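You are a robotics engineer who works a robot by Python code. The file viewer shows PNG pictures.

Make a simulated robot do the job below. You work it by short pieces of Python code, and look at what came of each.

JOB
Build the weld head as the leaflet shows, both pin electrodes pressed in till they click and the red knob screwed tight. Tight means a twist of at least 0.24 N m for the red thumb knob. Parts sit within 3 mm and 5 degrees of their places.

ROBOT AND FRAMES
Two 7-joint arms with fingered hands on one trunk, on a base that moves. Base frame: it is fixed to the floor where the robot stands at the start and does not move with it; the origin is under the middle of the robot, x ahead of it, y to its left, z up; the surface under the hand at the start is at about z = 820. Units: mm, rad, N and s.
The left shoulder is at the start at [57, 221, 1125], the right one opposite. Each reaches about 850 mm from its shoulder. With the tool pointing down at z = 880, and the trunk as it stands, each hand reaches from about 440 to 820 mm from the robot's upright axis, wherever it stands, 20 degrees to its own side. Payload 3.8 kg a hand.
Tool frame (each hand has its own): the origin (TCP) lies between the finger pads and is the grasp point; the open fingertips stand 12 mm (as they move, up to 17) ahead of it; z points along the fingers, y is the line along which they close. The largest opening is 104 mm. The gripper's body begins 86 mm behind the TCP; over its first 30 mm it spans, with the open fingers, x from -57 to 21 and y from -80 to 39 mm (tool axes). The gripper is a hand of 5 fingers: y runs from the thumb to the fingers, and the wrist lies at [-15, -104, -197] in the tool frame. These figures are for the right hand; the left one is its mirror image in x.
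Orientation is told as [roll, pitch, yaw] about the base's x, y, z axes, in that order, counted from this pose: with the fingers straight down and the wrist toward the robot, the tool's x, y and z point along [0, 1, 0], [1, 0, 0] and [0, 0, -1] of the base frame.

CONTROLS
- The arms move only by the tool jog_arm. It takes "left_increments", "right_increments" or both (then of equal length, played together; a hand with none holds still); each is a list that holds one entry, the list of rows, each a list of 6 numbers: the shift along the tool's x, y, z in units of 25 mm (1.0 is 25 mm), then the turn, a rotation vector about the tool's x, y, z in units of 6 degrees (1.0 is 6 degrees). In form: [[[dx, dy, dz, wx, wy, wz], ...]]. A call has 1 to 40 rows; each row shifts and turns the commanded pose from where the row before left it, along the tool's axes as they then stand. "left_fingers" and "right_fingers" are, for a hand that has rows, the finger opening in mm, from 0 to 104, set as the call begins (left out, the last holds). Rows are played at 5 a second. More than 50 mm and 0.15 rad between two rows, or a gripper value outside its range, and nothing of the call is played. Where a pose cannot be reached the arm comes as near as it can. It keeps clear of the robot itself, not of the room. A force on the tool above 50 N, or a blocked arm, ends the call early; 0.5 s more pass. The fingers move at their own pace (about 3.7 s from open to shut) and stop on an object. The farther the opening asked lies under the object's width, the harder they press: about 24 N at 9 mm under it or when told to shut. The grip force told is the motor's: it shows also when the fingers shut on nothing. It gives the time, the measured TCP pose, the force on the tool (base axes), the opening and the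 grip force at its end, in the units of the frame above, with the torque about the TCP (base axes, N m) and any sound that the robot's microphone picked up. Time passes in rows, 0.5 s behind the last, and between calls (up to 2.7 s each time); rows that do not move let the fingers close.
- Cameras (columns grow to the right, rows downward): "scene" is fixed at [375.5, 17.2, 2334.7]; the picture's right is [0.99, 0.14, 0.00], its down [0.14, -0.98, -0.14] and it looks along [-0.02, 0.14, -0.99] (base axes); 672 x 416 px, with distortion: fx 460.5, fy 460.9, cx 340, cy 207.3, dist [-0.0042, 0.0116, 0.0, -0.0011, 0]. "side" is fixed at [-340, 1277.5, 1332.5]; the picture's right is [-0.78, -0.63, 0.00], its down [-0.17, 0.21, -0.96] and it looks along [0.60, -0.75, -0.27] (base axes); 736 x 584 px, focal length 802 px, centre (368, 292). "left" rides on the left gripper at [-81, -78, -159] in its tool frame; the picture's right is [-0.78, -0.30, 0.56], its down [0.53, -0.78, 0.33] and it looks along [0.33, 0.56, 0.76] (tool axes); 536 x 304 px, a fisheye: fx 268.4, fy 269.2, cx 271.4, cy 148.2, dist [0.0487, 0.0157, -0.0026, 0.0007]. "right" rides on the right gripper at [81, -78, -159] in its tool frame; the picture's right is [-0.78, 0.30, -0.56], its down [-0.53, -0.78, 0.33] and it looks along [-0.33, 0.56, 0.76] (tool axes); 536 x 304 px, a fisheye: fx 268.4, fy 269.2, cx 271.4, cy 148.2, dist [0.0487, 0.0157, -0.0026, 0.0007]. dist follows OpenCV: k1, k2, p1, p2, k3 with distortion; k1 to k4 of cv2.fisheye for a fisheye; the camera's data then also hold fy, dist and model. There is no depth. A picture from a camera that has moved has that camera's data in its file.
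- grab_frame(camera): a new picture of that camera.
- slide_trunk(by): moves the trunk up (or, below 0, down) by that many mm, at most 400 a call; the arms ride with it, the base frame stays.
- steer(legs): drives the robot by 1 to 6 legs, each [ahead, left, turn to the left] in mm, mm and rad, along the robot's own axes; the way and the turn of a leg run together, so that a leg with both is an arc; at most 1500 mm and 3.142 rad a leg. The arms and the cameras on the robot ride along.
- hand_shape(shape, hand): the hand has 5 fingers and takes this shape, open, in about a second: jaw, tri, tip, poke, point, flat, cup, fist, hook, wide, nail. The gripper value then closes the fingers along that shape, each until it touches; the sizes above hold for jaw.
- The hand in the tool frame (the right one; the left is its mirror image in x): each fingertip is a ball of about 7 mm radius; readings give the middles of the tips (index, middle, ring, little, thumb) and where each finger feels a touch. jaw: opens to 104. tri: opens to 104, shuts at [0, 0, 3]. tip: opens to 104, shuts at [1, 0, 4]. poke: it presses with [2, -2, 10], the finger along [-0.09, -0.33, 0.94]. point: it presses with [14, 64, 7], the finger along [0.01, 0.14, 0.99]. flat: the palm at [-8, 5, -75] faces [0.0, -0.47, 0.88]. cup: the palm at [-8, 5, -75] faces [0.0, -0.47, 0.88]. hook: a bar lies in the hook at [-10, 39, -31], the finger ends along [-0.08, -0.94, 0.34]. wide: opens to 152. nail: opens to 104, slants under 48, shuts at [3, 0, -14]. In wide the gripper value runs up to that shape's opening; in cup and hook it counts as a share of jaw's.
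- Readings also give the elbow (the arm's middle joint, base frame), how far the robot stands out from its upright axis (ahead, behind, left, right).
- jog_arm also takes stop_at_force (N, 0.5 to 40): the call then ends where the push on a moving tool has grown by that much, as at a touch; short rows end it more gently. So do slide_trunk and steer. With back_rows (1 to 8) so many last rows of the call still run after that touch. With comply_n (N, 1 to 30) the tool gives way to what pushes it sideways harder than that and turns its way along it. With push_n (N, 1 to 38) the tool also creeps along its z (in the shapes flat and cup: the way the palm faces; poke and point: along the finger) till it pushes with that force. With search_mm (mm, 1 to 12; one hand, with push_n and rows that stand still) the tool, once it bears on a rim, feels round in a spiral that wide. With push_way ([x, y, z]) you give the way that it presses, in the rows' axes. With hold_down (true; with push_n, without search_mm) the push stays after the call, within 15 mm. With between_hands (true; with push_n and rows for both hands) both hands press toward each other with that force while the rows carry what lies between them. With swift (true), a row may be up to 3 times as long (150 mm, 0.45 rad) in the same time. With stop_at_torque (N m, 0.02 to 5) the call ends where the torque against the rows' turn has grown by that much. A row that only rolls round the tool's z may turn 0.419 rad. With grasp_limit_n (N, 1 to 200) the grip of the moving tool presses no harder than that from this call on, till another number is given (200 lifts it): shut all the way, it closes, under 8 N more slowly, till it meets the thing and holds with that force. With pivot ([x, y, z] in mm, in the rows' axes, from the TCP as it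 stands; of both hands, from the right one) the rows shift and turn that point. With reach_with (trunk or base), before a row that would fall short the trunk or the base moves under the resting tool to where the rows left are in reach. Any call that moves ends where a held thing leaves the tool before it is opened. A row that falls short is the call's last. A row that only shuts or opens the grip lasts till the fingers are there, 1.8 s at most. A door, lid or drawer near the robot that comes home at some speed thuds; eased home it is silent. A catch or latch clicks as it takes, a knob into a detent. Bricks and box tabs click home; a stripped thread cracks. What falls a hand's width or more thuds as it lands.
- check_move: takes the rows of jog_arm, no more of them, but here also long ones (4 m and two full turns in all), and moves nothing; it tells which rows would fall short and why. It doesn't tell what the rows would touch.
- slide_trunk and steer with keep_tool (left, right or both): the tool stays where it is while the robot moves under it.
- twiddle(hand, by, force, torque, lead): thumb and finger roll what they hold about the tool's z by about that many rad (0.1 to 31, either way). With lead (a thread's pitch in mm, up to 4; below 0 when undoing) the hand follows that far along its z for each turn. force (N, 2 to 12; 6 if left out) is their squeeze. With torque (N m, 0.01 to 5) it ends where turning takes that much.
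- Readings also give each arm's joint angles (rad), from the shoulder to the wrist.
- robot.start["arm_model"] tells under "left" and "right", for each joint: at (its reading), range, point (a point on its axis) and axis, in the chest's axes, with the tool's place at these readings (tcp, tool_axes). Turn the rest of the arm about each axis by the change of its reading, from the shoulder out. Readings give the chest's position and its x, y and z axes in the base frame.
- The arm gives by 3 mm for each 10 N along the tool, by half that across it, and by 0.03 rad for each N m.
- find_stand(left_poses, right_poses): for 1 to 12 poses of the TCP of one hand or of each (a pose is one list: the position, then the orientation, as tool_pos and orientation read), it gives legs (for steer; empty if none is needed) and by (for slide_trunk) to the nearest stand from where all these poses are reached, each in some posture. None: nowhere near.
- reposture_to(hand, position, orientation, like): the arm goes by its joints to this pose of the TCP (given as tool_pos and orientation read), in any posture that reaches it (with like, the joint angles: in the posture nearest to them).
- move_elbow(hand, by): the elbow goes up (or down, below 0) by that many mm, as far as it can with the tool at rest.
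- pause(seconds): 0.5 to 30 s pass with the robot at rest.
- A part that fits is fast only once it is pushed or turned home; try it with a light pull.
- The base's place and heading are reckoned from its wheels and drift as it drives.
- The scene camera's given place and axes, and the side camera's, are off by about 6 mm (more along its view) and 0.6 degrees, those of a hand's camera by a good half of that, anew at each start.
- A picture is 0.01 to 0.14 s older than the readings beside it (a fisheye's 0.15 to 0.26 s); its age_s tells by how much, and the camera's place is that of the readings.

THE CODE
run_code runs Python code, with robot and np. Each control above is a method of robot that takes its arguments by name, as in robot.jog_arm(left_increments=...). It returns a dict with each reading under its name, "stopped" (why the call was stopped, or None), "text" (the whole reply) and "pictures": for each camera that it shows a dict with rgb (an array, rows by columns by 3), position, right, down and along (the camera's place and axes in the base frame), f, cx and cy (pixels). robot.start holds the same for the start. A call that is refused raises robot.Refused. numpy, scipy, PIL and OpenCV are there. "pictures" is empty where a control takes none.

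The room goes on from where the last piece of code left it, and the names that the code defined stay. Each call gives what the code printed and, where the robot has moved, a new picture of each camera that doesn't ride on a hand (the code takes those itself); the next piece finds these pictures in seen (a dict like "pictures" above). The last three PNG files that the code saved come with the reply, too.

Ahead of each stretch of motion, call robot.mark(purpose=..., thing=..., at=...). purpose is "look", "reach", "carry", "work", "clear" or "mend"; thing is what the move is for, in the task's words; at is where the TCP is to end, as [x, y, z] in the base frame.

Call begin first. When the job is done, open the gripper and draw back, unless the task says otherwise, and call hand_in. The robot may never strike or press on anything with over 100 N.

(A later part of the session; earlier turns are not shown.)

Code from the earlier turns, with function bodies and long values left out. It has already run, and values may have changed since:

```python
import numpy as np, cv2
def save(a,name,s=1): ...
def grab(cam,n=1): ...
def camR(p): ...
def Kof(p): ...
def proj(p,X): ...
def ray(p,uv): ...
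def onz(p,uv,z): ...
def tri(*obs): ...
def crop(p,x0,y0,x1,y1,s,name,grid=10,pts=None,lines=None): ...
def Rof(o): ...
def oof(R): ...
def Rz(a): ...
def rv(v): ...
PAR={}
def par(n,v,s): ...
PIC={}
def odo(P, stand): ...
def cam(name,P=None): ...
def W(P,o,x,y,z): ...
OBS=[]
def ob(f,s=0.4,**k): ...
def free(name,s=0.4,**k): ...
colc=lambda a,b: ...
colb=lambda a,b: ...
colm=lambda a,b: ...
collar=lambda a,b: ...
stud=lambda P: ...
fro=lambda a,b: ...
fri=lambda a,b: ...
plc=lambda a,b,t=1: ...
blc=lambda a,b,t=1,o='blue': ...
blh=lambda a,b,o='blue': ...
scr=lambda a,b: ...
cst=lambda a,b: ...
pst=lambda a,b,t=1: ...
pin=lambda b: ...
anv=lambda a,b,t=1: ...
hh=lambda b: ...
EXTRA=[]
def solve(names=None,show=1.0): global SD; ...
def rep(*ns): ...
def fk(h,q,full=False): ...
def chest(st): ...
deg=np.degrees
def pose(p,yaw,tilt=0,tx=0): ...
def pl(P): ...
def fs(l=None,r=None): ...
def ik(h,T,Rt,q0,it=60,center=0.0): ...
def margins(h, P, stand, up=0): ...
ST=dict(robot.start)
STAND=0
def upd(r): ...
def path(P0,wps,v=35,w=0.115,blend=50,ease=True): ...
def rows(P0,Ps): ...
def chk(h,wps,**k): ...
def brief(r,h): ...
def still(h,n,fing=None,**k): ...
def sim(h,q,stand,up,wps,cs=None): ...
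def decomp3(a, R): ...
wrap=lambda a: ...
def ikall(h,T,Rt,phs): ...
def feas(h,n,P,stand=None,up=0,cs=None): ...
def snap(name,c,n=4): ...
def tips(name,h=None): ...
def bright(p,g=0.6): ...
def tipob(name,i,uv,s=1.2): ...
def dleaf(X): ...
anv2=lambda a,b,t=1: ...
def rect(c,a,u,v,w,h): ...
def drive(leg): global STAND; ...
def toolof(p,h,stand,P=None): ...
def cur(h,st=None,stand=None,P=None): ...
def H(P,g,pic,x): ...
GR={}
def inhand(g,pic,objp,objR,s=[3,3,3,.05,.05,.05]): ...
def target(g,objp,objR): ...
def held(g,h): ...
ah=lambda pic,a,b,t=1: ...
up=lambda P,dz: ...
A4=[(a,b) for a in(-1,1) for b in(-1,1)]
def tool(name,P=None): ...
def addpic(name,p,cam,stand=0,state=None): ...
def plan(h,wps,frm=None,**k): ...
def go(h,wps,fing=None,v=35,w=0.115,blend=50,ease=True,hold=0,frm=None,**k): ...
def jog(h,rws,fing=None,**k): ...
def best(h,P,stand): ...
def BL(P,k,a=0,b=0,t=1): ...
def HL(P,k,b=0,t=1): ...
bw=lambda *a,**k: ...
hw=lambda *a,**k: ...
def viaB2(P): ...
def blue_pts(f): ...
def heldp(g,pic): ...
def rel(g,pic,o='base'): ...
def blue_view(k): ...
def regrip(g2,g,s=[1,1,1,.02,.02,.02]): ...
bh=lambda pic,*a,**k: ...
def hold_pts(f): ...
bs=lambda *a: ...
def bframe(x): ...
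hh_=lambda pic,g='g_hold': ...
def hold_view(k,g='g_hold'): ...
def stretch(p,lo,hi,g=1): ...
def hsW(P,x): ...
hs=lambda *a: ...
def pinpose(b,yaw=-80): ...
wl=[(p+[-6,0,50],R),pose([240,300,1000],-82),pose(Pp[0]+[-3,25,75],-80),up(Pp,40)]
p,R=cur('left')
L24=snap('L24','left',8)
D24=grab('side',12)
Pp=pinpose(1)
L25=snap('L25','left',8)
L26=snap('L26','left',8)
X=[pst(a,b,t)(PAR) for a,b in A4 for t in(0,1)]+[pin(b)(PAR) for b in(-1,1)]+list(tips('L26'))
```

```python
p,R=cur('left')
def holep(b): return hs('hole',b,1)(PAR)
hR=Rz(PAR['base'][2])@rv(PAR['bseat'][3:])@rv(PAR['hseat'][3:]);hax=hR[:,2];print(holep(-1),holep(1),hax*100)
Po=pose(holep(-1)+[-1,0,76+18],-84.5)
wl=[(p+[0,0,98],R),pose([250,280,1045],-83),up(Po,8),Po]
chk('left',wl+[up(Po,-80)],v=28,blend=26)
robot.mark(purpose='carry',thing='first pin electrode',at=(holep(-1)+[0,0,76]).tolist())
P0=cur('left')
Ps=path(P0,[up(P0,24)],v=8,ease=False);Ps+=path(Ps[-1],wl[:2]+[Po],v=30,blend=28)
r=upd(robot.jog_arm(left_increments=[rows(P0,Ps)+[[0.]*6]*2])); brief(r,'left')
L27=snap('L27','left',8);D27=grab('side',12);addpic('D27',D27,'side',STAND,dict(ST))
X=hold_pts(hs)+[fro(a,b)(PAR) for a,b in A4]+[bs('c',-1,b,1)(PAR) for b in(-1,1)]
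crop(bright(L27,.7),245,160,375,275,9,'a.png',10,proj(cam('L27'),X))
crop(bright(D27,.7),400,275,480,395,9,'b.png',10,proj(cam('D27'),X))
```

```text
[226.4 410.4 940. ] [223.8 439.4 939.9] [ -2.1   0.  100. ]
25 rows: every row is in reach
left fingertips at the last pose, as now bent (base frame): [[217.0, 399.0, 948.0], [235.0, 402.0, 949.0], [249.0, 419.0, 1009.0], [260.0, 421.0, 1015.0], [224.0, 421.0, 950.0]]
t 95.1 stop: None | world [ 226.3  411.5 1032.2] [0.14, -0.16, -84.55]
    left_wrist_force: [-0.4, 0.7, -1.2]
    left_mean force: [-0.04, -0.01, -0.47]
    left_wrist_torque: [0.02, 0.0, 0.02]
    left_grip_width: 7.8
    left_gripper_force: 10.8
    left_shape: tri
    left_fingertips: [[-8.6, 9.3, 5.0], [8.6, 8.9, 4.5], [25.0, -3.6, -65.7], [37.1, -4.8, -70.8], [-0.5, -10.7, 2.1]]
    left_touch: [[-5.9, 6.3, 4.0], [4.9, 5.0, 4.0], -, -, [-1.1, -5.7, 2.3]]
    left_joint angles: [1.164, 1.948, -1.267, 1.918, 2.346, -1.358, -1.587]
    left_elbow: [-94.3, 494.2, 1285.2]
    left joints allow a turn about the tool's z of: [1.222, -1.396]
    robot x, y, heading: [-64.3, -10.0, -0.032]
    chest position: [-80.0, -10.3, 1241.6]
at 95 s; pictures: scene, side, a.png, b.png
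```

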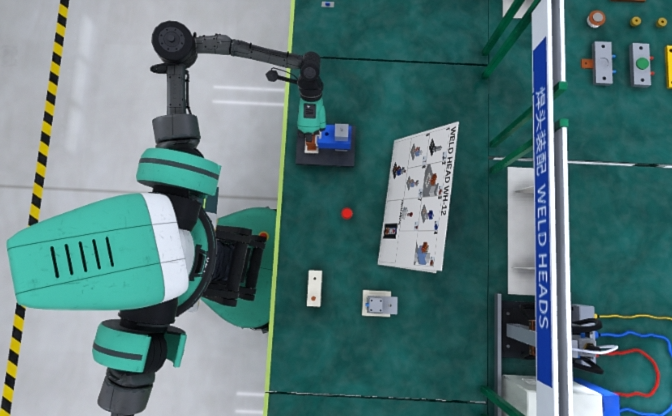

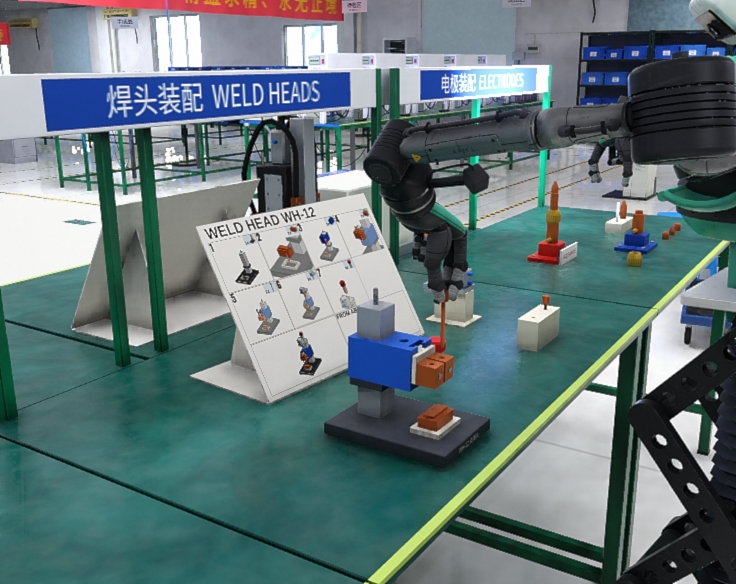

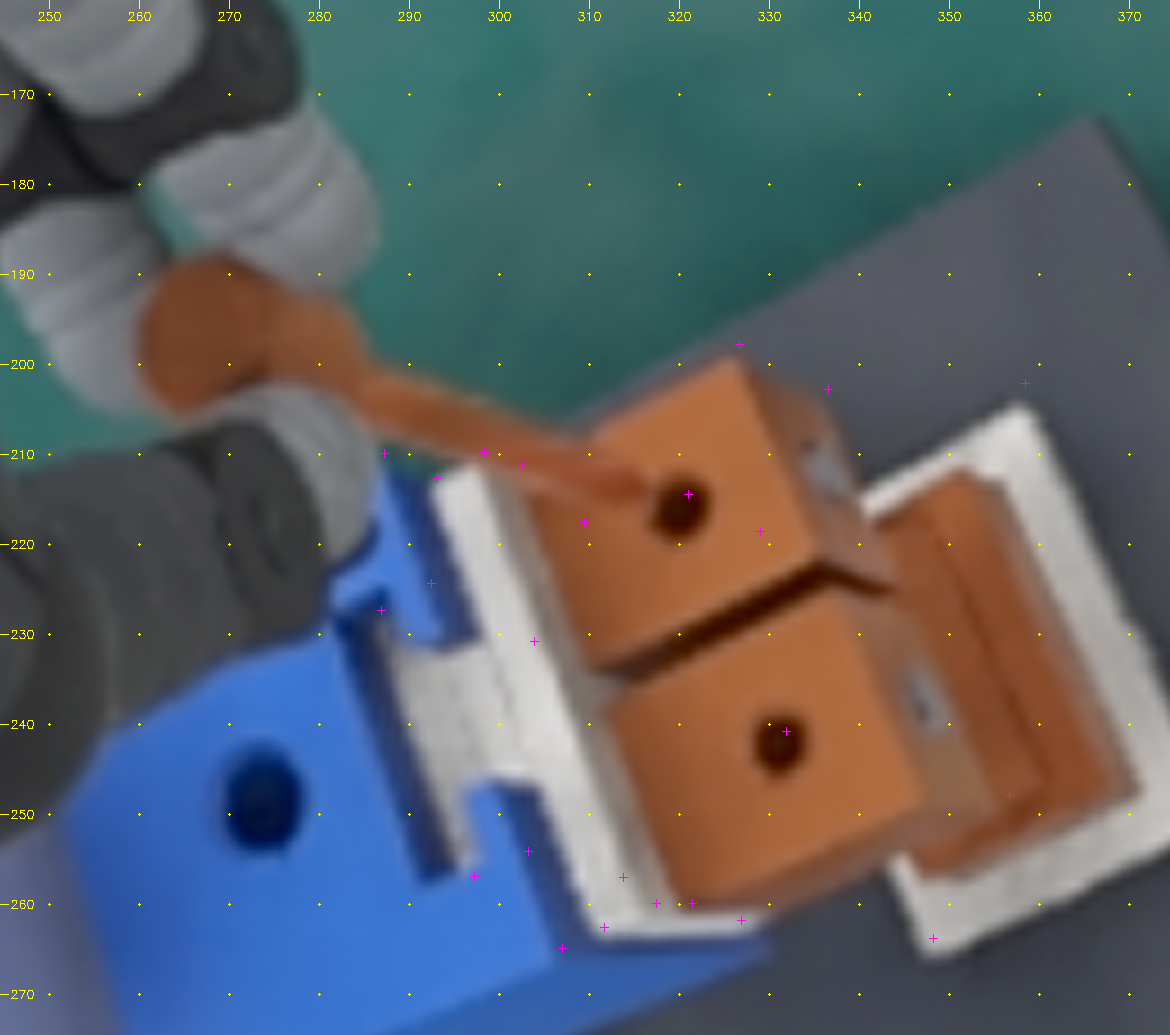

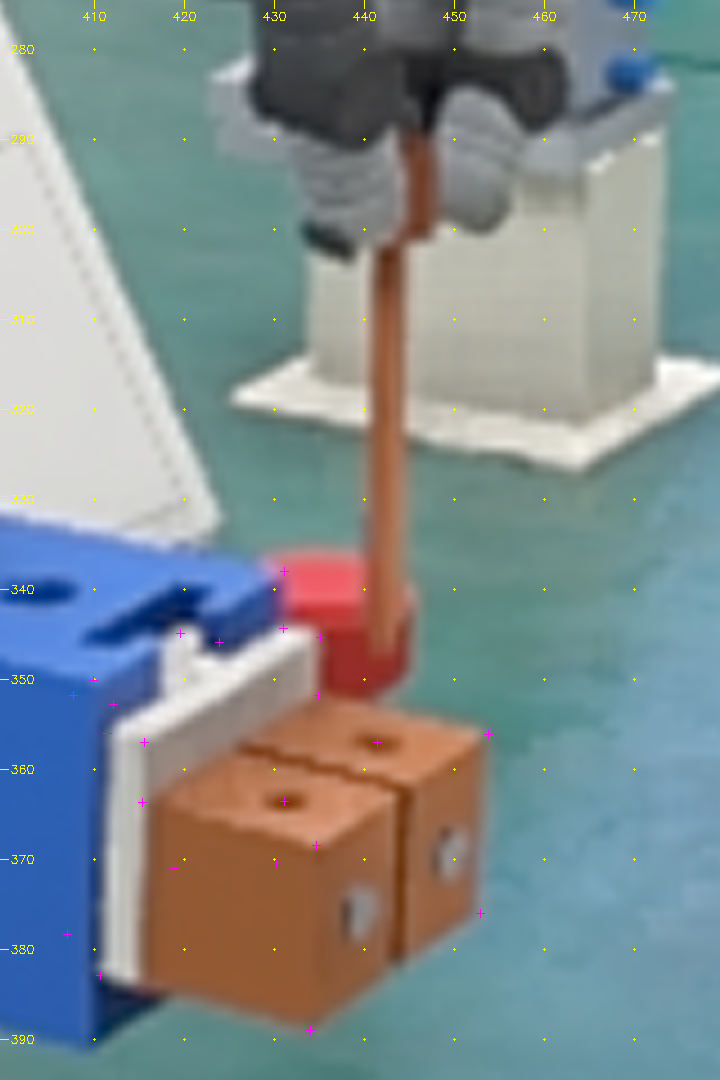

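```python
a=crop(stretch(L27,20,200),292,196,336,226,18,None,5);b=crop(stretch(D27,0,220),421,335,465,365,18,None,5)
save(np.vstack([a,b]),'a.png')
def colcenter(p,y0,y1,x0,x1):
    im=p['rgb'][y0:y1,x0:x1].astype(float).mean(0)@[.3,.59,.11]
    bg=np.linspace(im[0],im[-1],len(im));w=np.clip(bg-im,0,None);return (np.arange(x0,x1)@w)/w.sum(),(y0+y1-1)/2
print(colcenter(D27,304,314,438,449),colcenter(D27,320,322,438,448))
```

```text
(np.float64(442.70534620282064), 308.5) (np.float64(442.49631034661957), 320.5)
at 95 s; pictures: a.png
```

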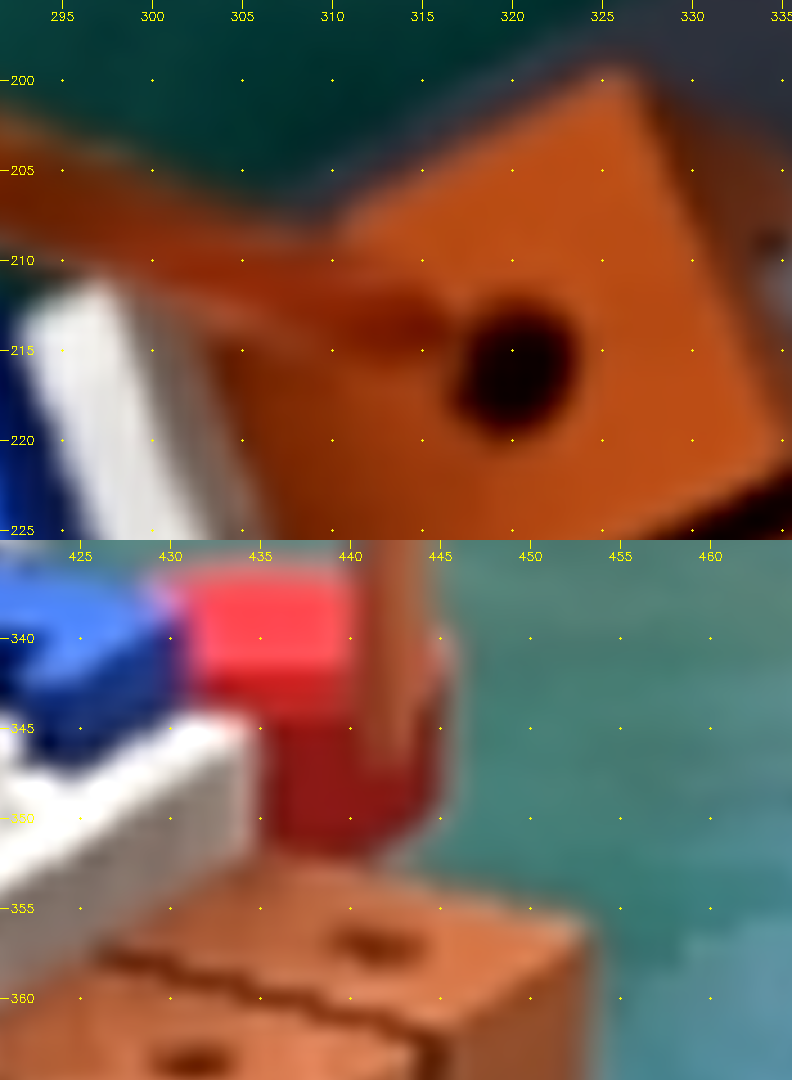

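```python
par('pinL',80,3)
def newpin(g):
    GR[g]=np.diag([1,-1,-1.]);par(g,[0,0,77,0,0,0],[4,4,3,.06,.06,1e-4])
ph=lambda g,pic,s:(lambda P:H(P,g,pic,[0,0,P['pinL'][0] if s=='top' else s]))
def online(g,pic,view,uv,s0,sig=.3):
    n='s%d'%len(OBS);par(n,s0,30);ob(lambda P:H(P,g,pic,[0,0,P[n][0]]),sig,**{view:uv})
newpin('g_p1')
ob(ph('g_p1','L27','top'),L27=(267.3,196.7));ob(ph('g_p1','L27',0),L27=(315.4,213.9),D27=(442.1,347.5));online('g_p1','L27','D27',(442.7,308.5),55,.2);online('g_p1','L27','L27',(295,206.8),40)
ob(hs('hole',-1,1),.3,L27=(319.9,215.9));ob(hs('hole',1,1),.3,L27=(331,242.2));ob(hs('cf',-1,1),L27=(326.2,198.7));ob(hs('cf',1,1),L27=(347.3,248));ob(hs('cb',1,1),L27=(320.4,261));ob(hs('p1',1,1),L27=(310.5,264.1));ob(hs('p1',-1,1),L27=(292.2,213.5));ob(fro(-1,-1),L27=(357.9,203.8));ob(fro(1,1),L27=(347.6,266.1));ob(bs('r'),L27=(273.4,248.3));ob(bs('sb',0,1),L27=(291.6,258.4));ob(bs('c',-1,1,1),.6,L27=(306,266.3));ob(bs('c',-1,1,0),.6,L27=(330.6,265.3))
solve(show=1.7); rep('n_L27','hseat','g_p1','pinL')
def pinplan(g,pic,b):
    hR=Rz(PAR['base'][2])@rv(PAR['bseat'][3:])@rv(PAR['hseat'][3:]);tp,Rp=heldp(g,pic);p,R=tool(pic)
    w=np.cross(Rp[:,2],hR[:,2]);dR=rv(w);print('tip-hole',hR.T@(tp-holep(b)),'turn',deg(w),'axis',hR[:,2]*100)
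    return (holep(b)+dR@(p-tp),dR@R),hR[:,2]
Pt,hax=pinplan('g_p1','L27',-1);print(Pt[0],deg(oof(Pt[1])))
```

```text
chi2 524.3 n 1118
n_L27 [ 0.28  -0.302  0.411  0.003  0.001 -0.002] +- [0.492 0.509 0.583 0.002 0.002 0.002]
hseat [ 0.202 -0.119 -0.608 -0.003 -0.018  0.002] +- [0.31  0.304 0.393 0.006 0.008 0.006]
g_p1 [-0.021 -0.472 77.722  0.037 -0.016  0.   ] +- [0.592 0.665 1.008 0.015 0.013 0.   ]
pinL [77.999] +- [1.786]
tip-hole [-0.9  0.7 14.4] turn [-1.6 -2.2 -0. ] axis [ -2.   -0.2 100. ]
[ 223.7  412.1 1017.4] [  2.1  -2.1 -84.6]
at 95 s; pictures: none, as the robot has not moved
```

```python
def headcon(g,xy,ztop):
    def f(P):
        q=P[g];t=q[:3]+rv(q[3:])@GR[g]@np.array([0,0,P['pinL'][0]]);return (t-np.r_[xy,ztop])/np.array([.6,.6,.8])
    EXTRA.append(f)
headcon('g_p1',[-.6,.8],-3.2)
solve(show=1.7); rep('g_p1','pinL')
Pt,hax=pinplan('g_p1','L27',-1);print(Pt[0],deg(oof(Pt[1])))
```

```text
chi2 526.8 n 1121
g_p1 [-0.239 -0.683 77.27   0.019  0.001  0.   ] +- [0.569 0.634 0.953 0.008 0.008 0.   ]
pinL [80.322] +- [1.04]
tip-hole [-0.9  0.8 14.4] turn [-0.7 -1.2 -0. ] axis [ -1.9  -0.2 100. ]
[ 225.4  410.7 1017.2] [  1.1  -1.1 -84.6]
at 95 s; pictures: none, as the robot has not moved
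```

```python
al=lambda P,d:(P[0]+hax*d,P[1])
P0=tool('L27')
robot.mark(purpose='carry',thing='first pin electrode',at=al(Pt,-64)[0].tolist())
Ps=path(P0,[al(Pt,5),al(Pt,-7)],v=3,blend=0,ease=False)+path(al(Pt,-7),[al(Pt,-47)],v=5,ease=False)+path(al(Pt,-47),[al(Pt,-65)],v=3,ease=False)
r=upd(robot.jog_arm(left_increments=[rows(P0,Ps)],stop_at_force=4)); brief(r,'left')
print('depth',(Pt[0]-cur('left')[0])@hax)
def pin_view(k):
    L=snap('L%d'%k,'left',8);D=grab('side',12);addpic('D%d'%k,D,'side',STAND,dict(ST))
    a=crop(bright(L,.7),225,150,335,270,7,None,10);b=crop(bright(D,.7),395,310,485,430,7,None,10);save(np.hstack([a,b]),'a.png')
pin_view(28)
```

```text
t 100.4 stop: None | world [226.6 408.8 953. ] [0.9, -1.03, -84.55]
    left_wrist_force: [1.9, 0.0, 1.0]
    left_wrist_torque: [-0.01, -0.03, 0.04]
    left_grip_width: 7.3
    left_gripper_force: 12.2
    left_shape: tri
    left_fingertips: [[-7.3, 9.4, 4.1], [8.6, 8.9, 4.5], [25.0, -3.6, -65.7], [37.1, -4.8, -70.8], [-0.5, -10.7, 2.1]]
    left_touch: [[-4.6, 6.1, 3.7], [6.4, 4.3, 4.5], -, -, [-0.1, -6.0, 2.6]]
    left_joint angles: [1.103, 1.885, -1.436, 1.88, 2.334, -1.173, -1.738]
    left_elbow: [-77.4, 497.8, 1272.5]
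    left joints allow a turn about the tool's z of: [2.094, -1.745]
    robot x, y, heading: [-64.3, -10.0, -0.032]
    chest position: [-79.8, -10.2, 1241.6]
depth 64.21509458404151
at 100 s; pictures: scene, side, a.png
```

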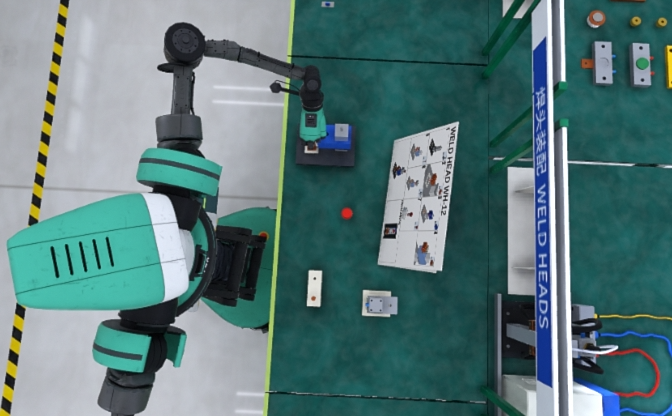

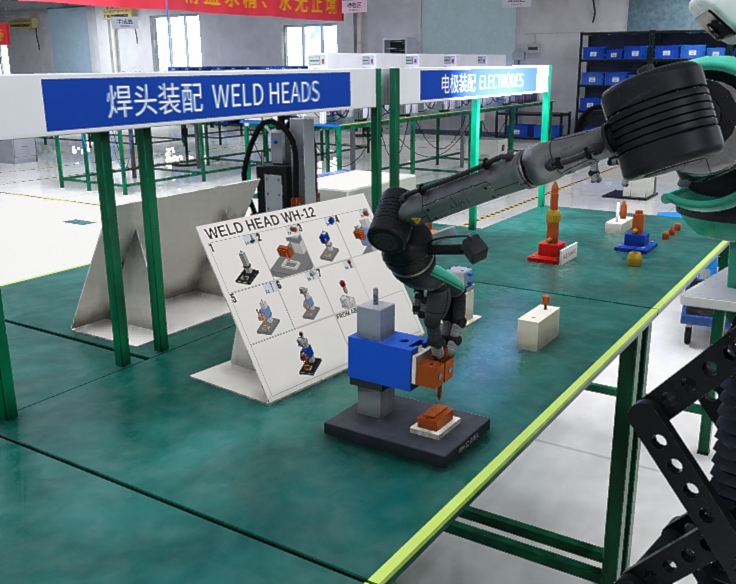

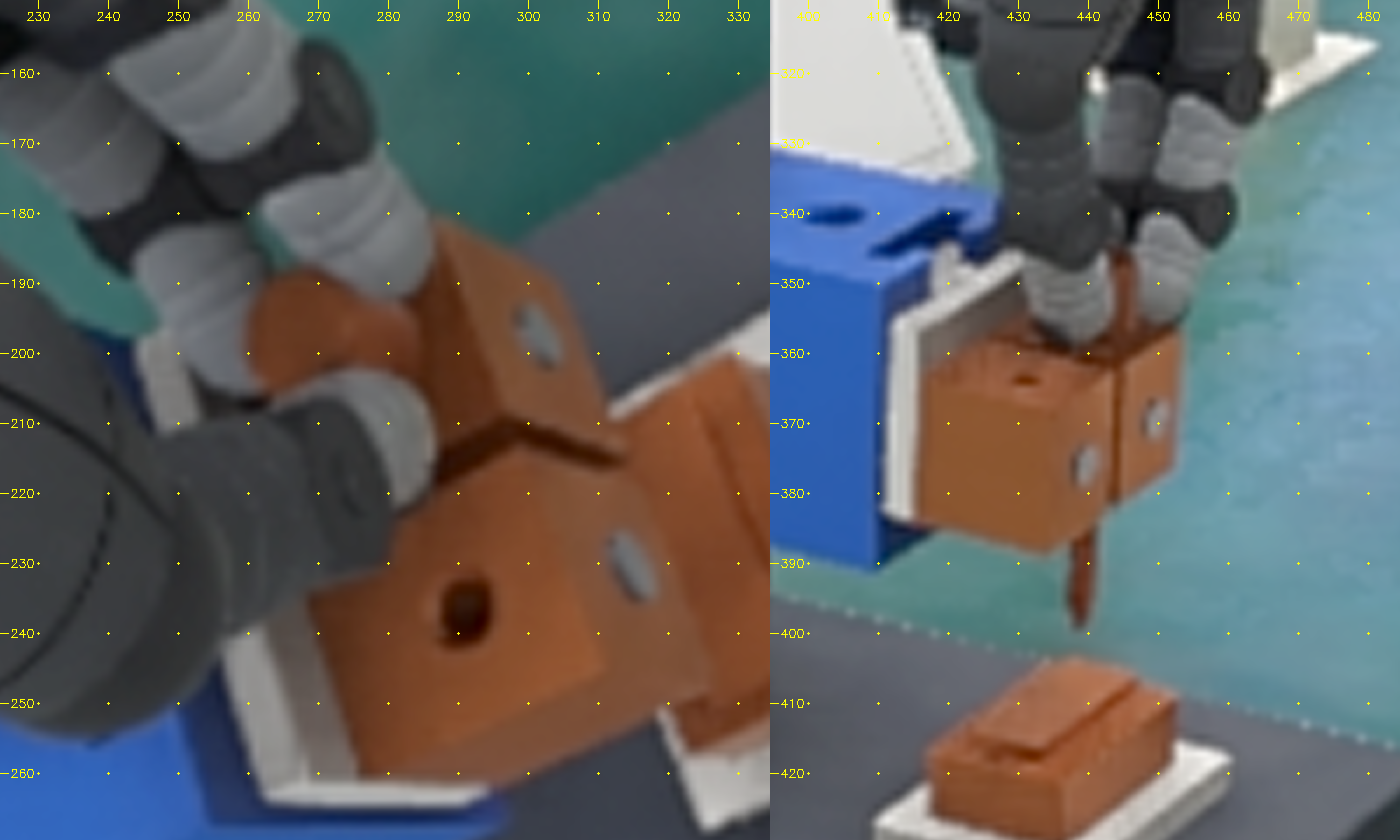

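```python
robot.mark(purpose='work',thing='first pin electrode',at=al(Pt,-67)[0].tolist())
r=still('left',5,push_n=14,grasp_limit_n=200)
print('depth',(Pt[0]-cur('left')[0])@hax); print([k for k in r if 'sound' in k or 'heard' in k])
pin_view(29)
```

```text
t 101.6 stop: None | world [226.9 410.2 950. ] [1.24, -1.11, -84.47]
    left_wrist_force: [1.4, 1.9, 14.4]
    left_mean force: [1.77, 0.85, 10.55]
    left_wrist_torque: [0.0, -0.08, -0.03]
    left_grip_width: 6.1
    left_gripper_force: 24.0
    left_shape: tri
    left_fingertips: [[-8.2, 8.3, 2.9], [7.6, 6.8, 3.1], [25.0, -3.6, -65.7], [37.1, -4.8, -70.8], [-0.5, -10.7, 2.1]]
    left_touch: [[-5.3, 6.5, 5.1], [6.1, 4.7, 6.5], -, -, [-0.1, -6.2, 1.8]]
    left_joint angles: [1.1, 1.88, -1.442, 1.874, 2.339, -1.162, -1.749]
    left_elbow: [-73.6, 497.8, 1271.4]
    left joints allow a turn about the tool's z of: [2.094, -1.92]
    robot x, y, heading: [-64.3, -10.0, -0.032]
    chest position: [-80.0, -11.8, 1242.6]
depth 67.19429040768554
[]
at 102 s; pictures: scene, side, a.png
```

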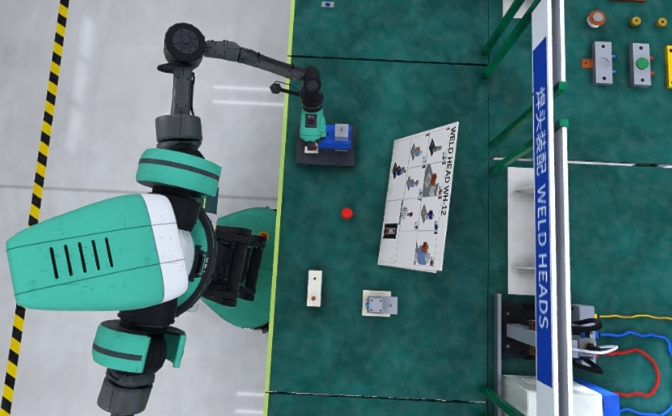

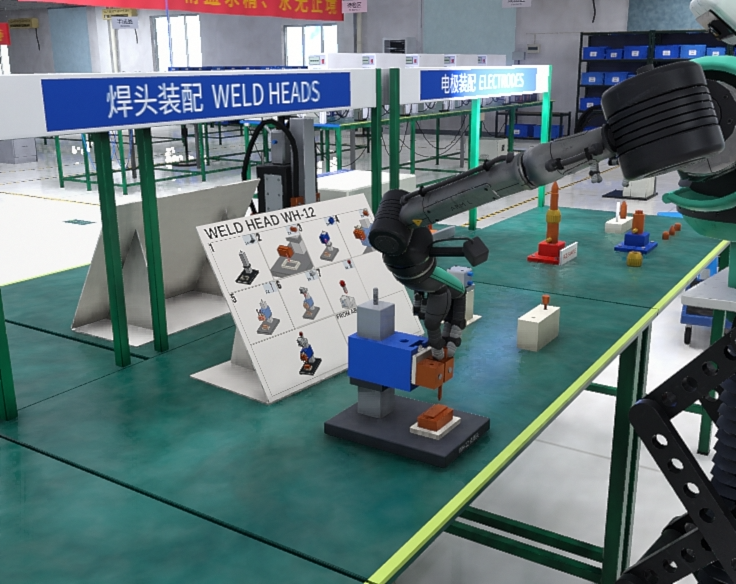

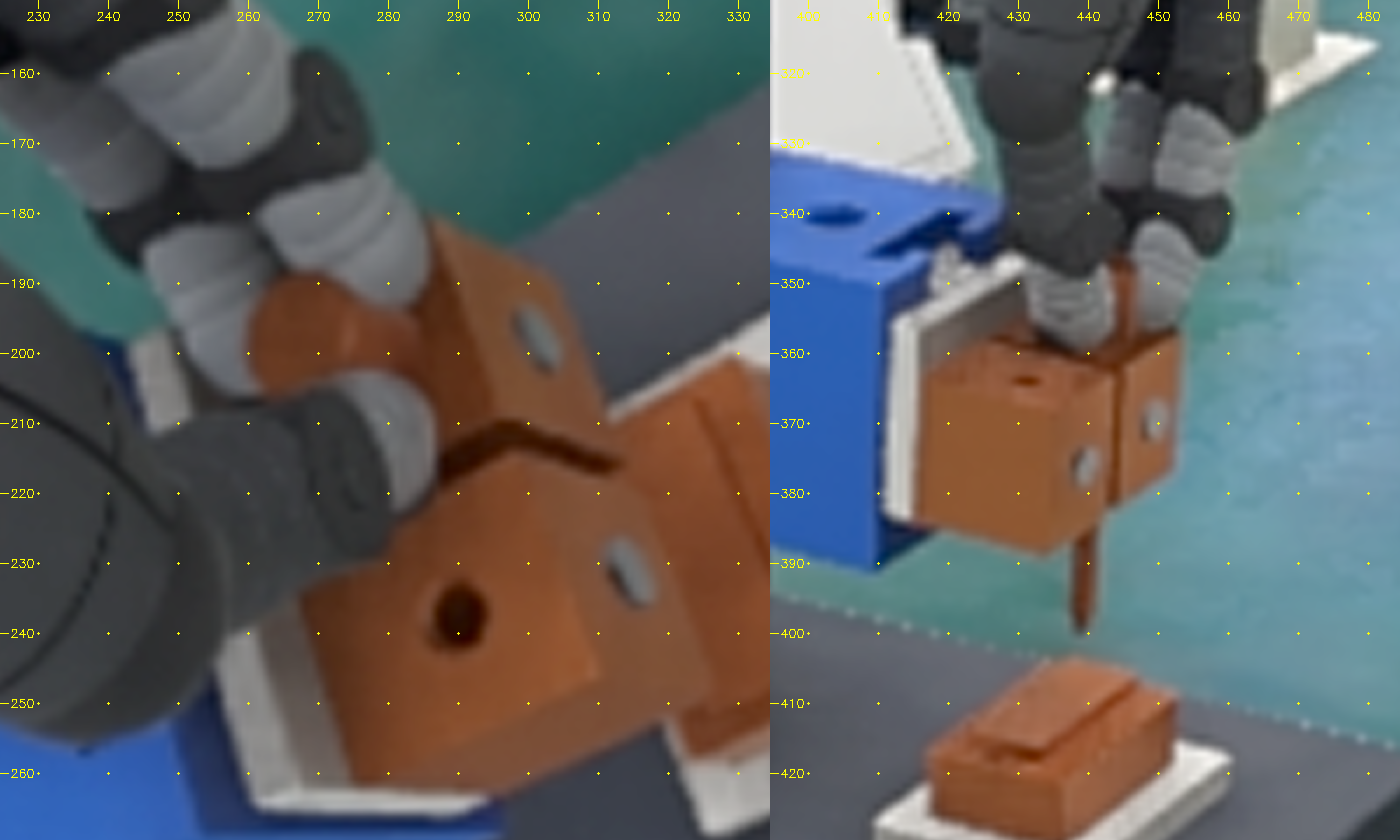

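```python
print(r['text'][-600:])
L30=snap('L30','left',12);D30=grab('side',16);addpic('D30',D30,'side',STAND,dict(ST))
def circ(c,rr,n=16,R=np.eye(3)): return [c+R@np.array([rr*np.cos(a),rr*np.sin(a),0]) for a in np.linspace(0,2*np.pi,n,endpoint=False)]
print('tip px at depth 62,64,66,68',proj(cam('D30'),[holep(-1)-hax*d for d in(62,64,66,68)]))
ims=[crop(stretch(PIC[n]['p'],0,200,.8),427,380,452,408,16,None,5) for n in('D28','D29','D30')]
ims2=[crop(stretch(PIC['D27']['p'],0,220,.8),432,284,457,312,16,None,5),crop(stretch(PIC['D27']['p'],0,220,.8),430,328,455,356,16,None,5),crop(stretch(D30,0,200,.7),432,338,457,366,16,None,5)]
save(np.vstack([np.hstack(ims),np.hstack(ims2)]),'a.png')
crop(stretch(L30,0,150,.8),240,172,320,250,13,'b.png',5,proj(cam('L30'),circ(holep(-1),6)+[holep(1)]))
print(proj(cam('D27'),[ph('g_p1','L27',s)(PAR) for s in(0,64,66,68)]),tool('L30')[0])
```

```text
63.9
right_gripper_force: 0.2
right_shape: tri
right_fingertips: [[8.9, 39.0, 3.3], [-7.9, 39.0, 3.6], [-25.6, -7.2, -55.9], [-35.6, -8.3, -61.7], [-0.2, -40.6, 2.8]]
right_joint angles: [2.098, 1.688, -1.918, 2.021, -1.944, 1.175, -2.475]
right_elbow: [-58.4, -522.9, 1227.3]
left joints allow a turn about the tool's z of: [2.094, -1.92]
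trunk travel left (down, up): [-314.0, 143.0]
robot x, y, heading: [-64.3, -10.0, -0.032]
stands out: [513.0, 372.0, 597.0, 578.0]
chest position: [-80.0, -11.8, 1242.6]
chest axes: [[0.998, -0.0312, -0.0551], [0.0313, 0.9995, 0.001], [0.055, -0.0028, 0.9985]]
tip px at depth 62,64,66,68 [[439.9 398.3]
 [439.8 399.6]
 [439.8 400.9]
 [439.7 402.2]]
[[442.  347.5]
 [443.1 302.9]
 [443.1 301.5]
 [443.2 300.1]] [226.9 410.2 950. ]
at 102 s; pictures: a.png, b.png
```

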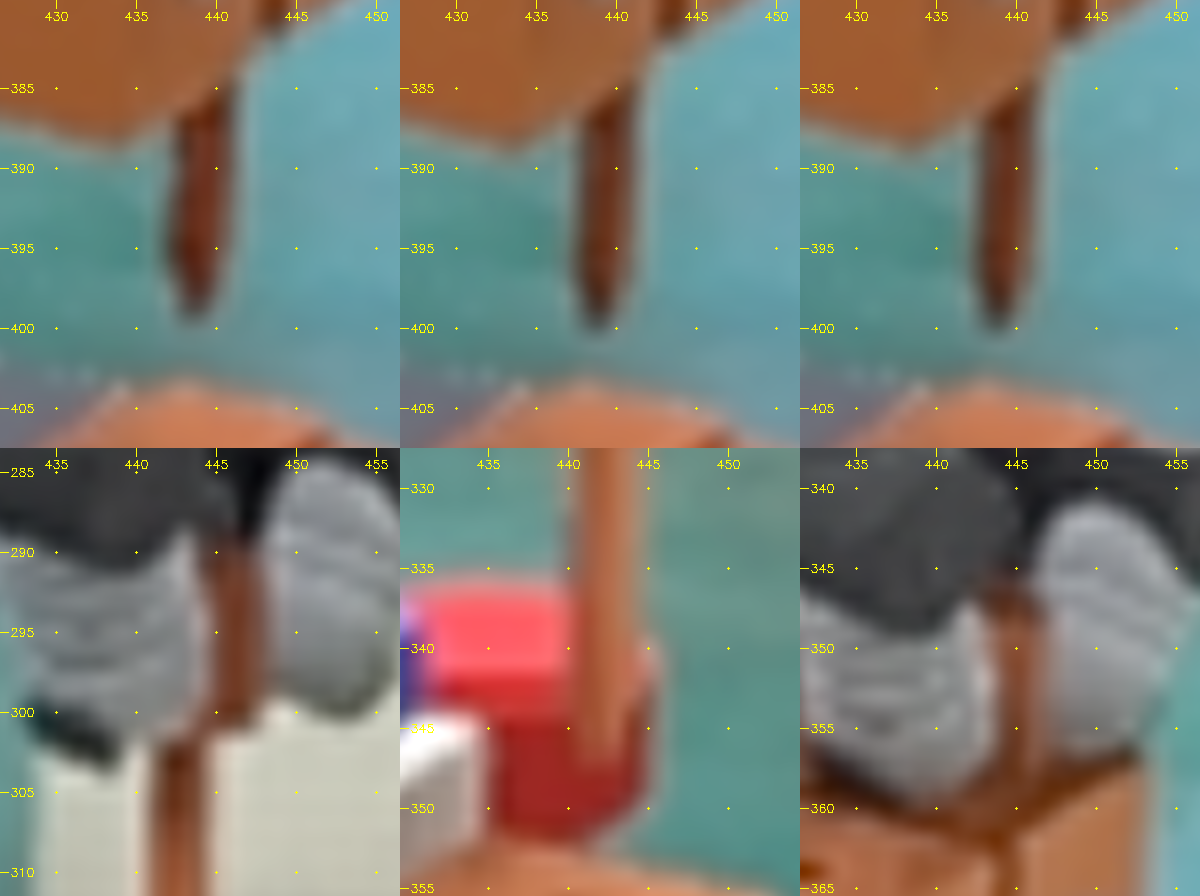

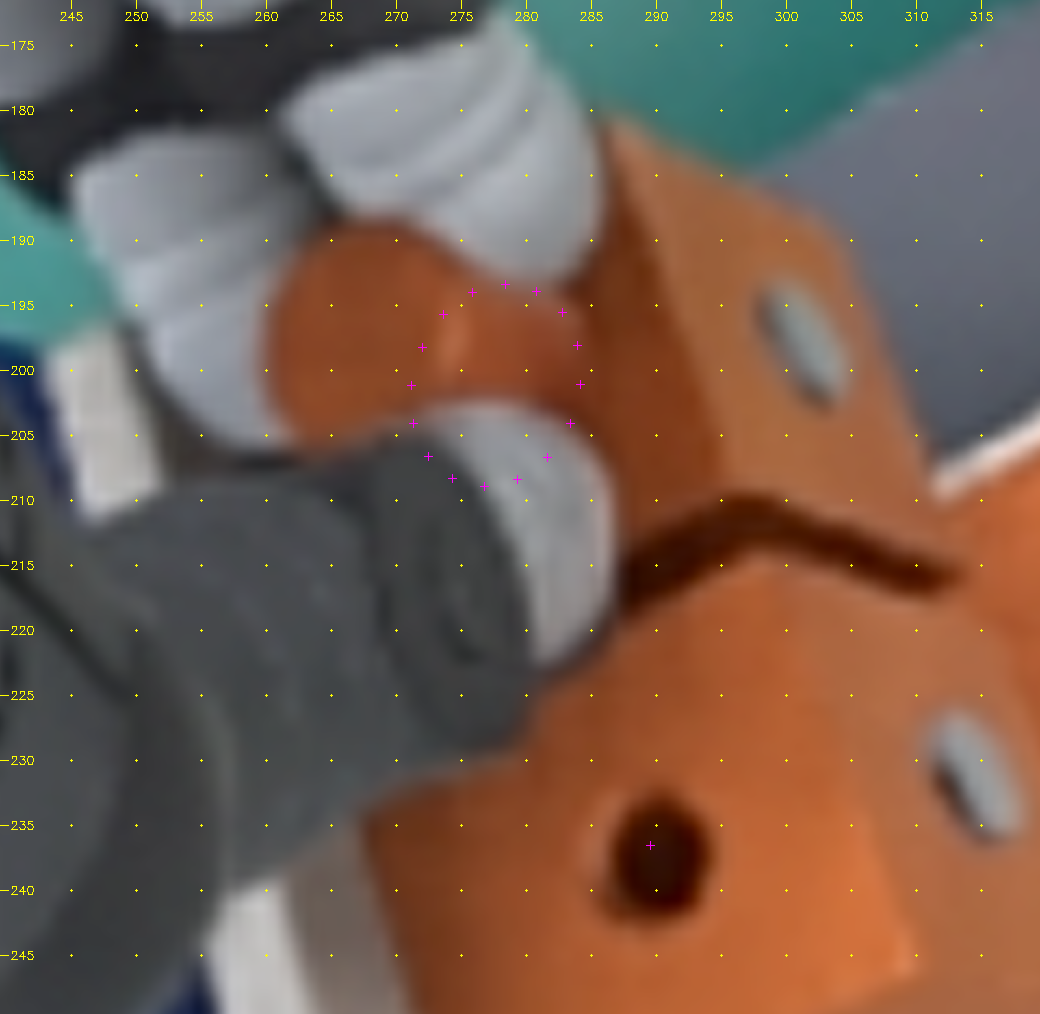

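```python
r=still('left',6,push_n=26)
print('depth',(Pt[0]-cur('left')[0])@hax); print([k for k in r if k not in robot.start])
pin_view(31)
ims=[crop(stretch(PIC[n]['p'],0,200,.8),427,380,452,408,16,None,5) for n in('D28','D30','D31')];save(np.hstack(ims),'b.png')
```

```text
t 103.0 stop: None | world [228.1 408.7 949.2] [1.8, -1.36, -84.28]
    left_wrist_force: [1.3, 3.3, 27.7]
    left_mean force: [1.86, 2.29, 23.12]
    left_wrist_torque: [-0.1, -0.14, 0.1]
    left_grip_width: 5.4
    left_gripper_force: 23.7
    left_shape: tri
    left_fingertips: [[-10.5, 7.2, 2.9], [6.7, 7.5, 2.7], [25.0, -3.6, -65.7], [37.1, -4.8, -70.8], [-0.9, -12.5, 2.1]]
    left_touch: [[-7.2, 6.4, 5.5], [6.3, 3.9, 7.1], -, -, [-0.8, -7.5, 1.9]]
    left_joint angles: [1.1, 1.88, -1.447, 1.871, 2.347, -1.152, -1.758]
    left_elbow: [-73.6, 497.8, 1271.4]
    left joints allow a turn about the tool's z of: [2.094, -1.92]
    robot x, y, heading: [-64.3, -10.0, -0.032]
    chest position: [-82.3, -13.3, 1242.3]
depth 68.026844973969
['left_mean force', 'left_touch', 'right_mean force', "left joints allow a turn about the tool's z of"]
at 103 s; pictures: scene, side, a.png, b.png
```

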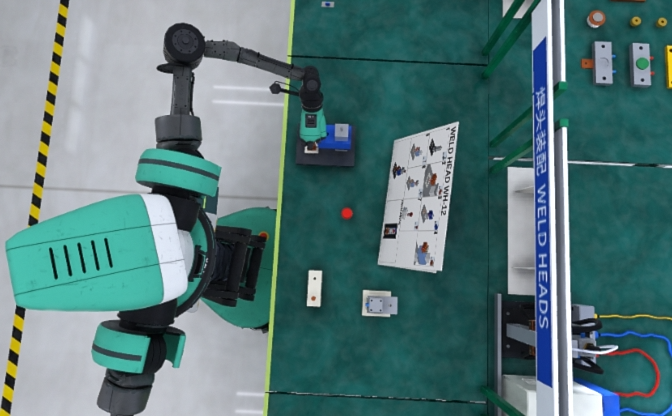

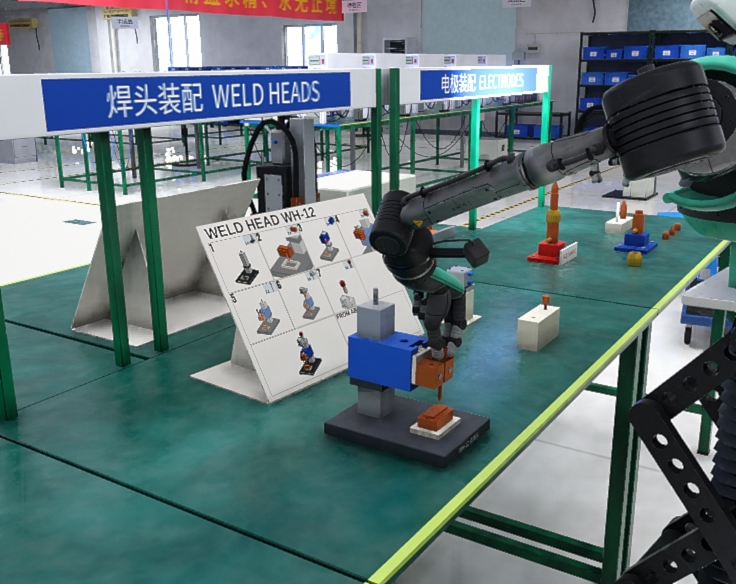

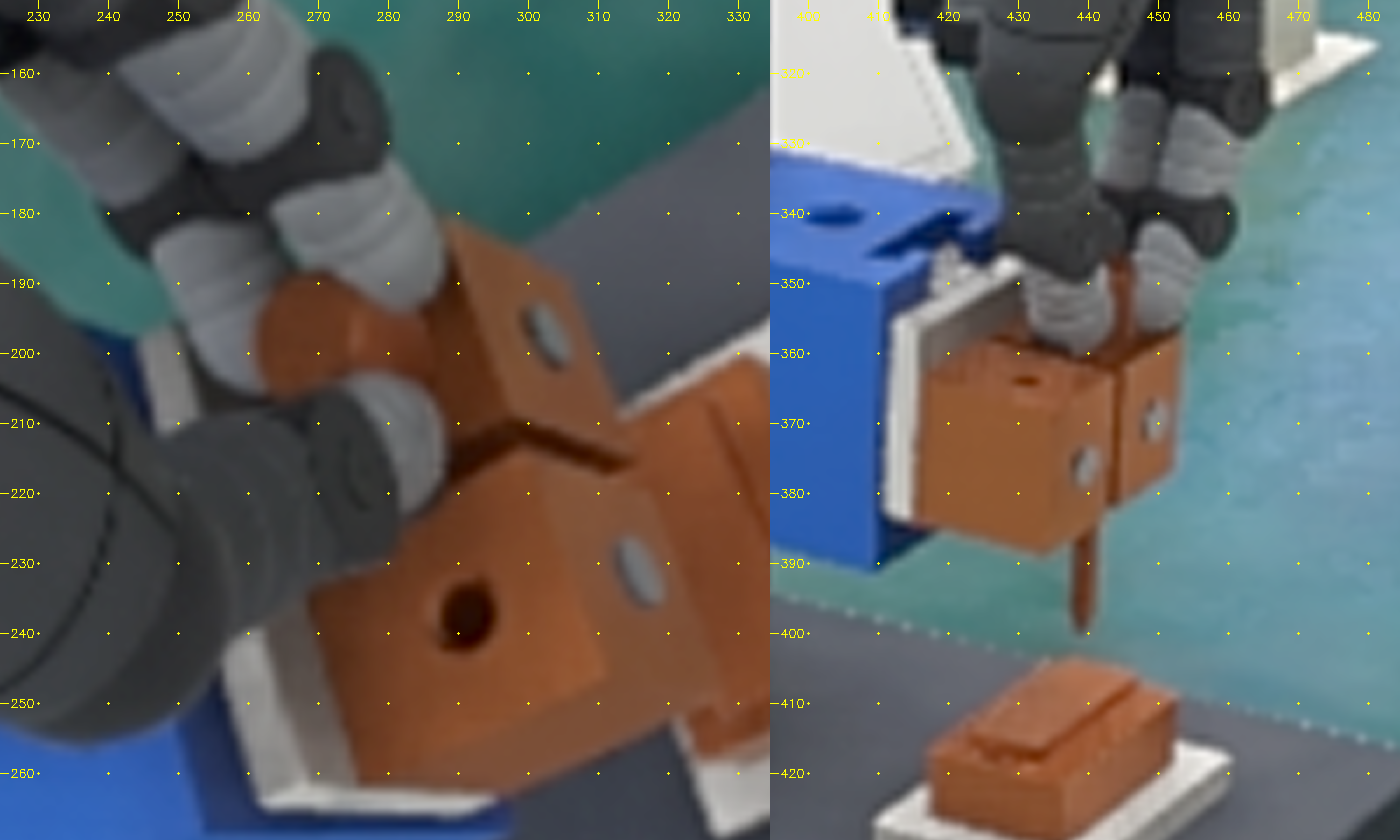

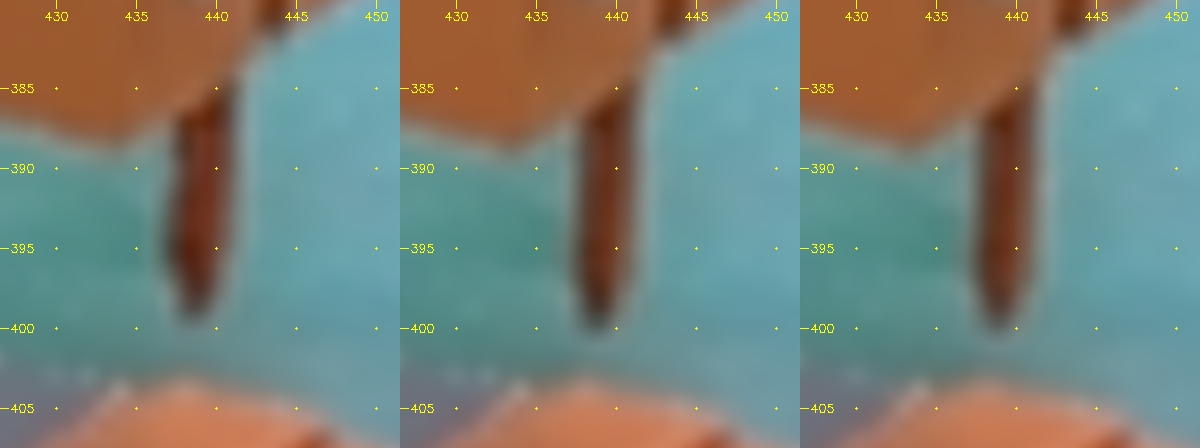

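```python
print(cur('left')[0])
robot.mark(purpose='work',thing='first pin electrode',at=al(Pt,-62)[0].tolist())
r=jog('left',[[0,0,-2.5],[0,0,-2.5],[0,0,0]],fing=18)
pin_view(32)
```

```text
[228.1 408.7 949.2]
t 104.1 stop: None | world [225.3 408.5 949.4] [1.18, -1.1, -84.33]
    left_wrist_force: [1.4, 0.7, 14.9]
    left_wrist_torque: [-0.04, -0.03, -0.01]
    left_grip_width: 19.8
    left_gripper_force: 0.1
    left_shape: tri
    left_fingertips: [[-8.8, 10.5, 2.0], [7.7, 13.3, 2.0], [24.5, -7.6, -62.0], [36.7, -6.5, -68.2], [0.2, -13.0, 0.7]]
    left_touch: [[-4.8, 12.1, 10.1], [11.2, 11.5, 10.3], -, -, [-3.1, -15.1, 7.5]]
    left_joint angles: [1.096, 1.88, -1.443, 1.874, 2.34, -1.155, -1.749]
    left_elbow: [-73.6, 497.8, 1271.4]
    left joints allow a turn about the tool's z of: [2.094, -1.92]
    robot x, y, heading: [-64.4, -10.0, -0.032]
    chest position: [-81.2, -12.3, 1242.3]
at 104 s; pictures: scene, side, a.png
```

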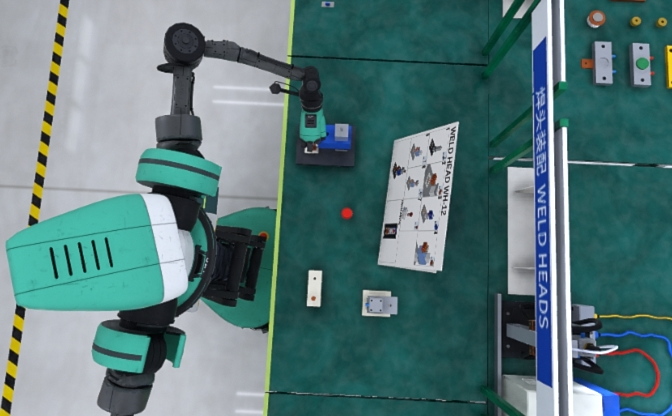

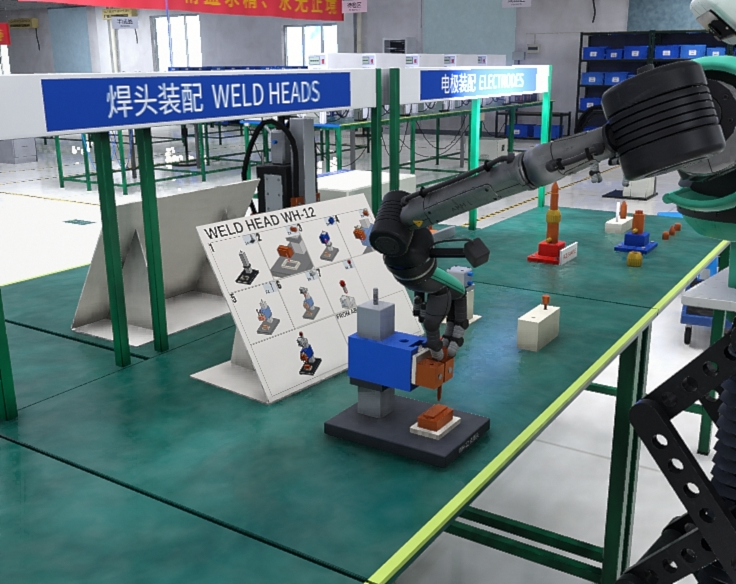

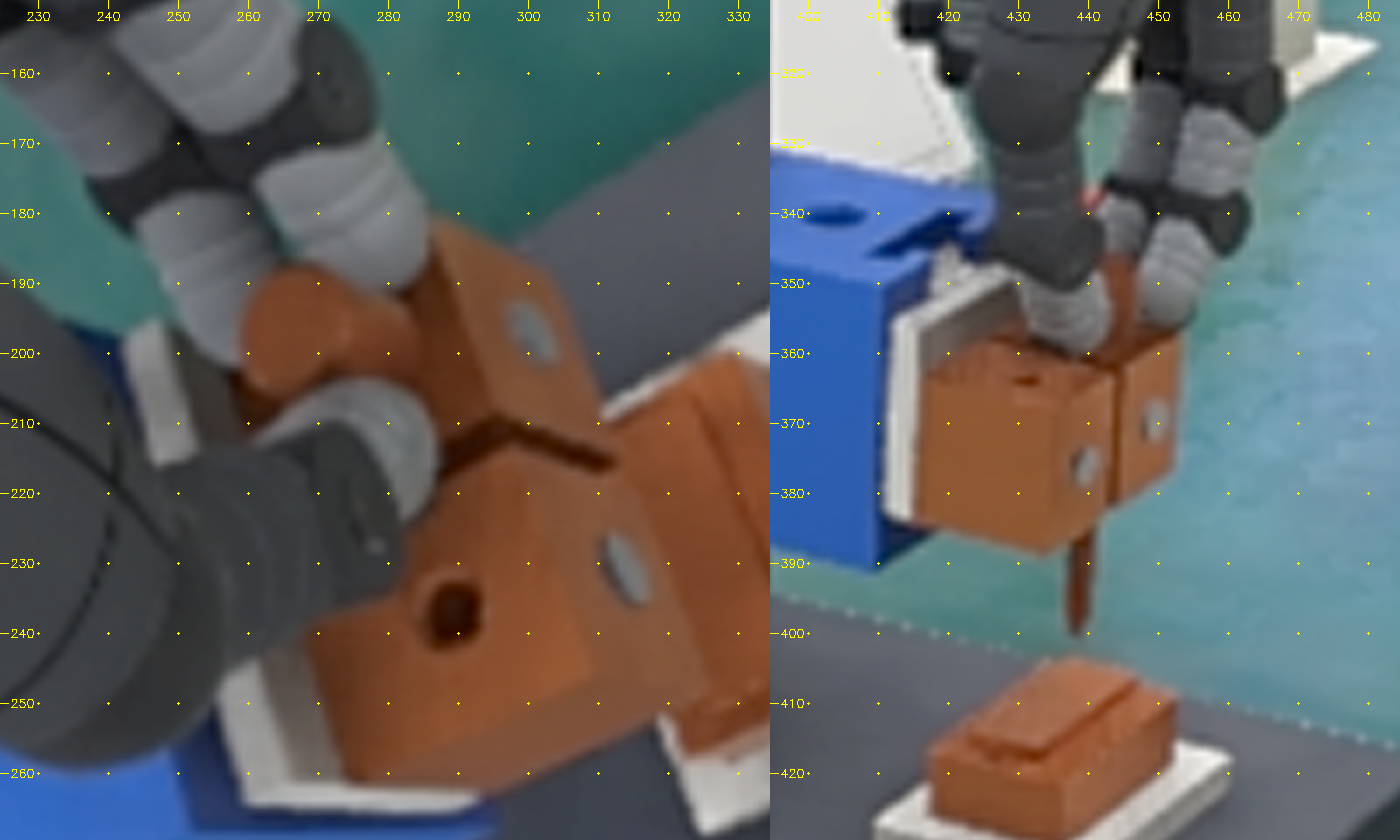

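```python
r=jog('left',[[0,0,-4],[0,0,-4],[0,0,-2.5],[0,0,0]])
pin_view(33)
ims=[crop(stretch(PIC[n]['p'],0,200,.8),427,380,452,408,16,None,5) for n in('D28','D30','D33')];save(np.hstack(ims),'b.png')
crop(stretch(PIC['L33']['p'],0,150,.8),240,172,320,250,12,'c.png',5,proj(cam('L33'),circ(holep(-1),6)+circ(holep(-1)+hax*14,6)+[holep(1)]))
```

```text
t 105.4 stop: None | world [226.6 409.1 953.4] [1.05, -0.95, -84.4]
    left_wrist_force: [0.1, -0.1, -0.6]
    left_wrist_torque: [0.03, -0.03, -0.02]
    left_grip_width: 16.4
    left_gripper_force: 0.1
    left_shape: tri
    left_fingertips: [[-7.7, 16.2, 4.0], [9.5, 16.0, 3.7], [25.2, -7.6, -55.7], [36.1, -8.0, -62.5], [0.4, -18.4, 3.8]]
    left_joint angles: [1.1, 1.89, -1.433, 1.883, 2.339, -1.168, -1.738]
    left_elbow: [-75.8, 497.9, 1278.4]
    left joints allow a turn about the tool's z of: [2.094, -1.745]
    robot x, y, heading: [-64.4, -10.0, -0.032]
    chest position: [-80.0, -11.2, 1241.0]
at 105 s; pictures: scene, side, a.png, b.png, c.png
```

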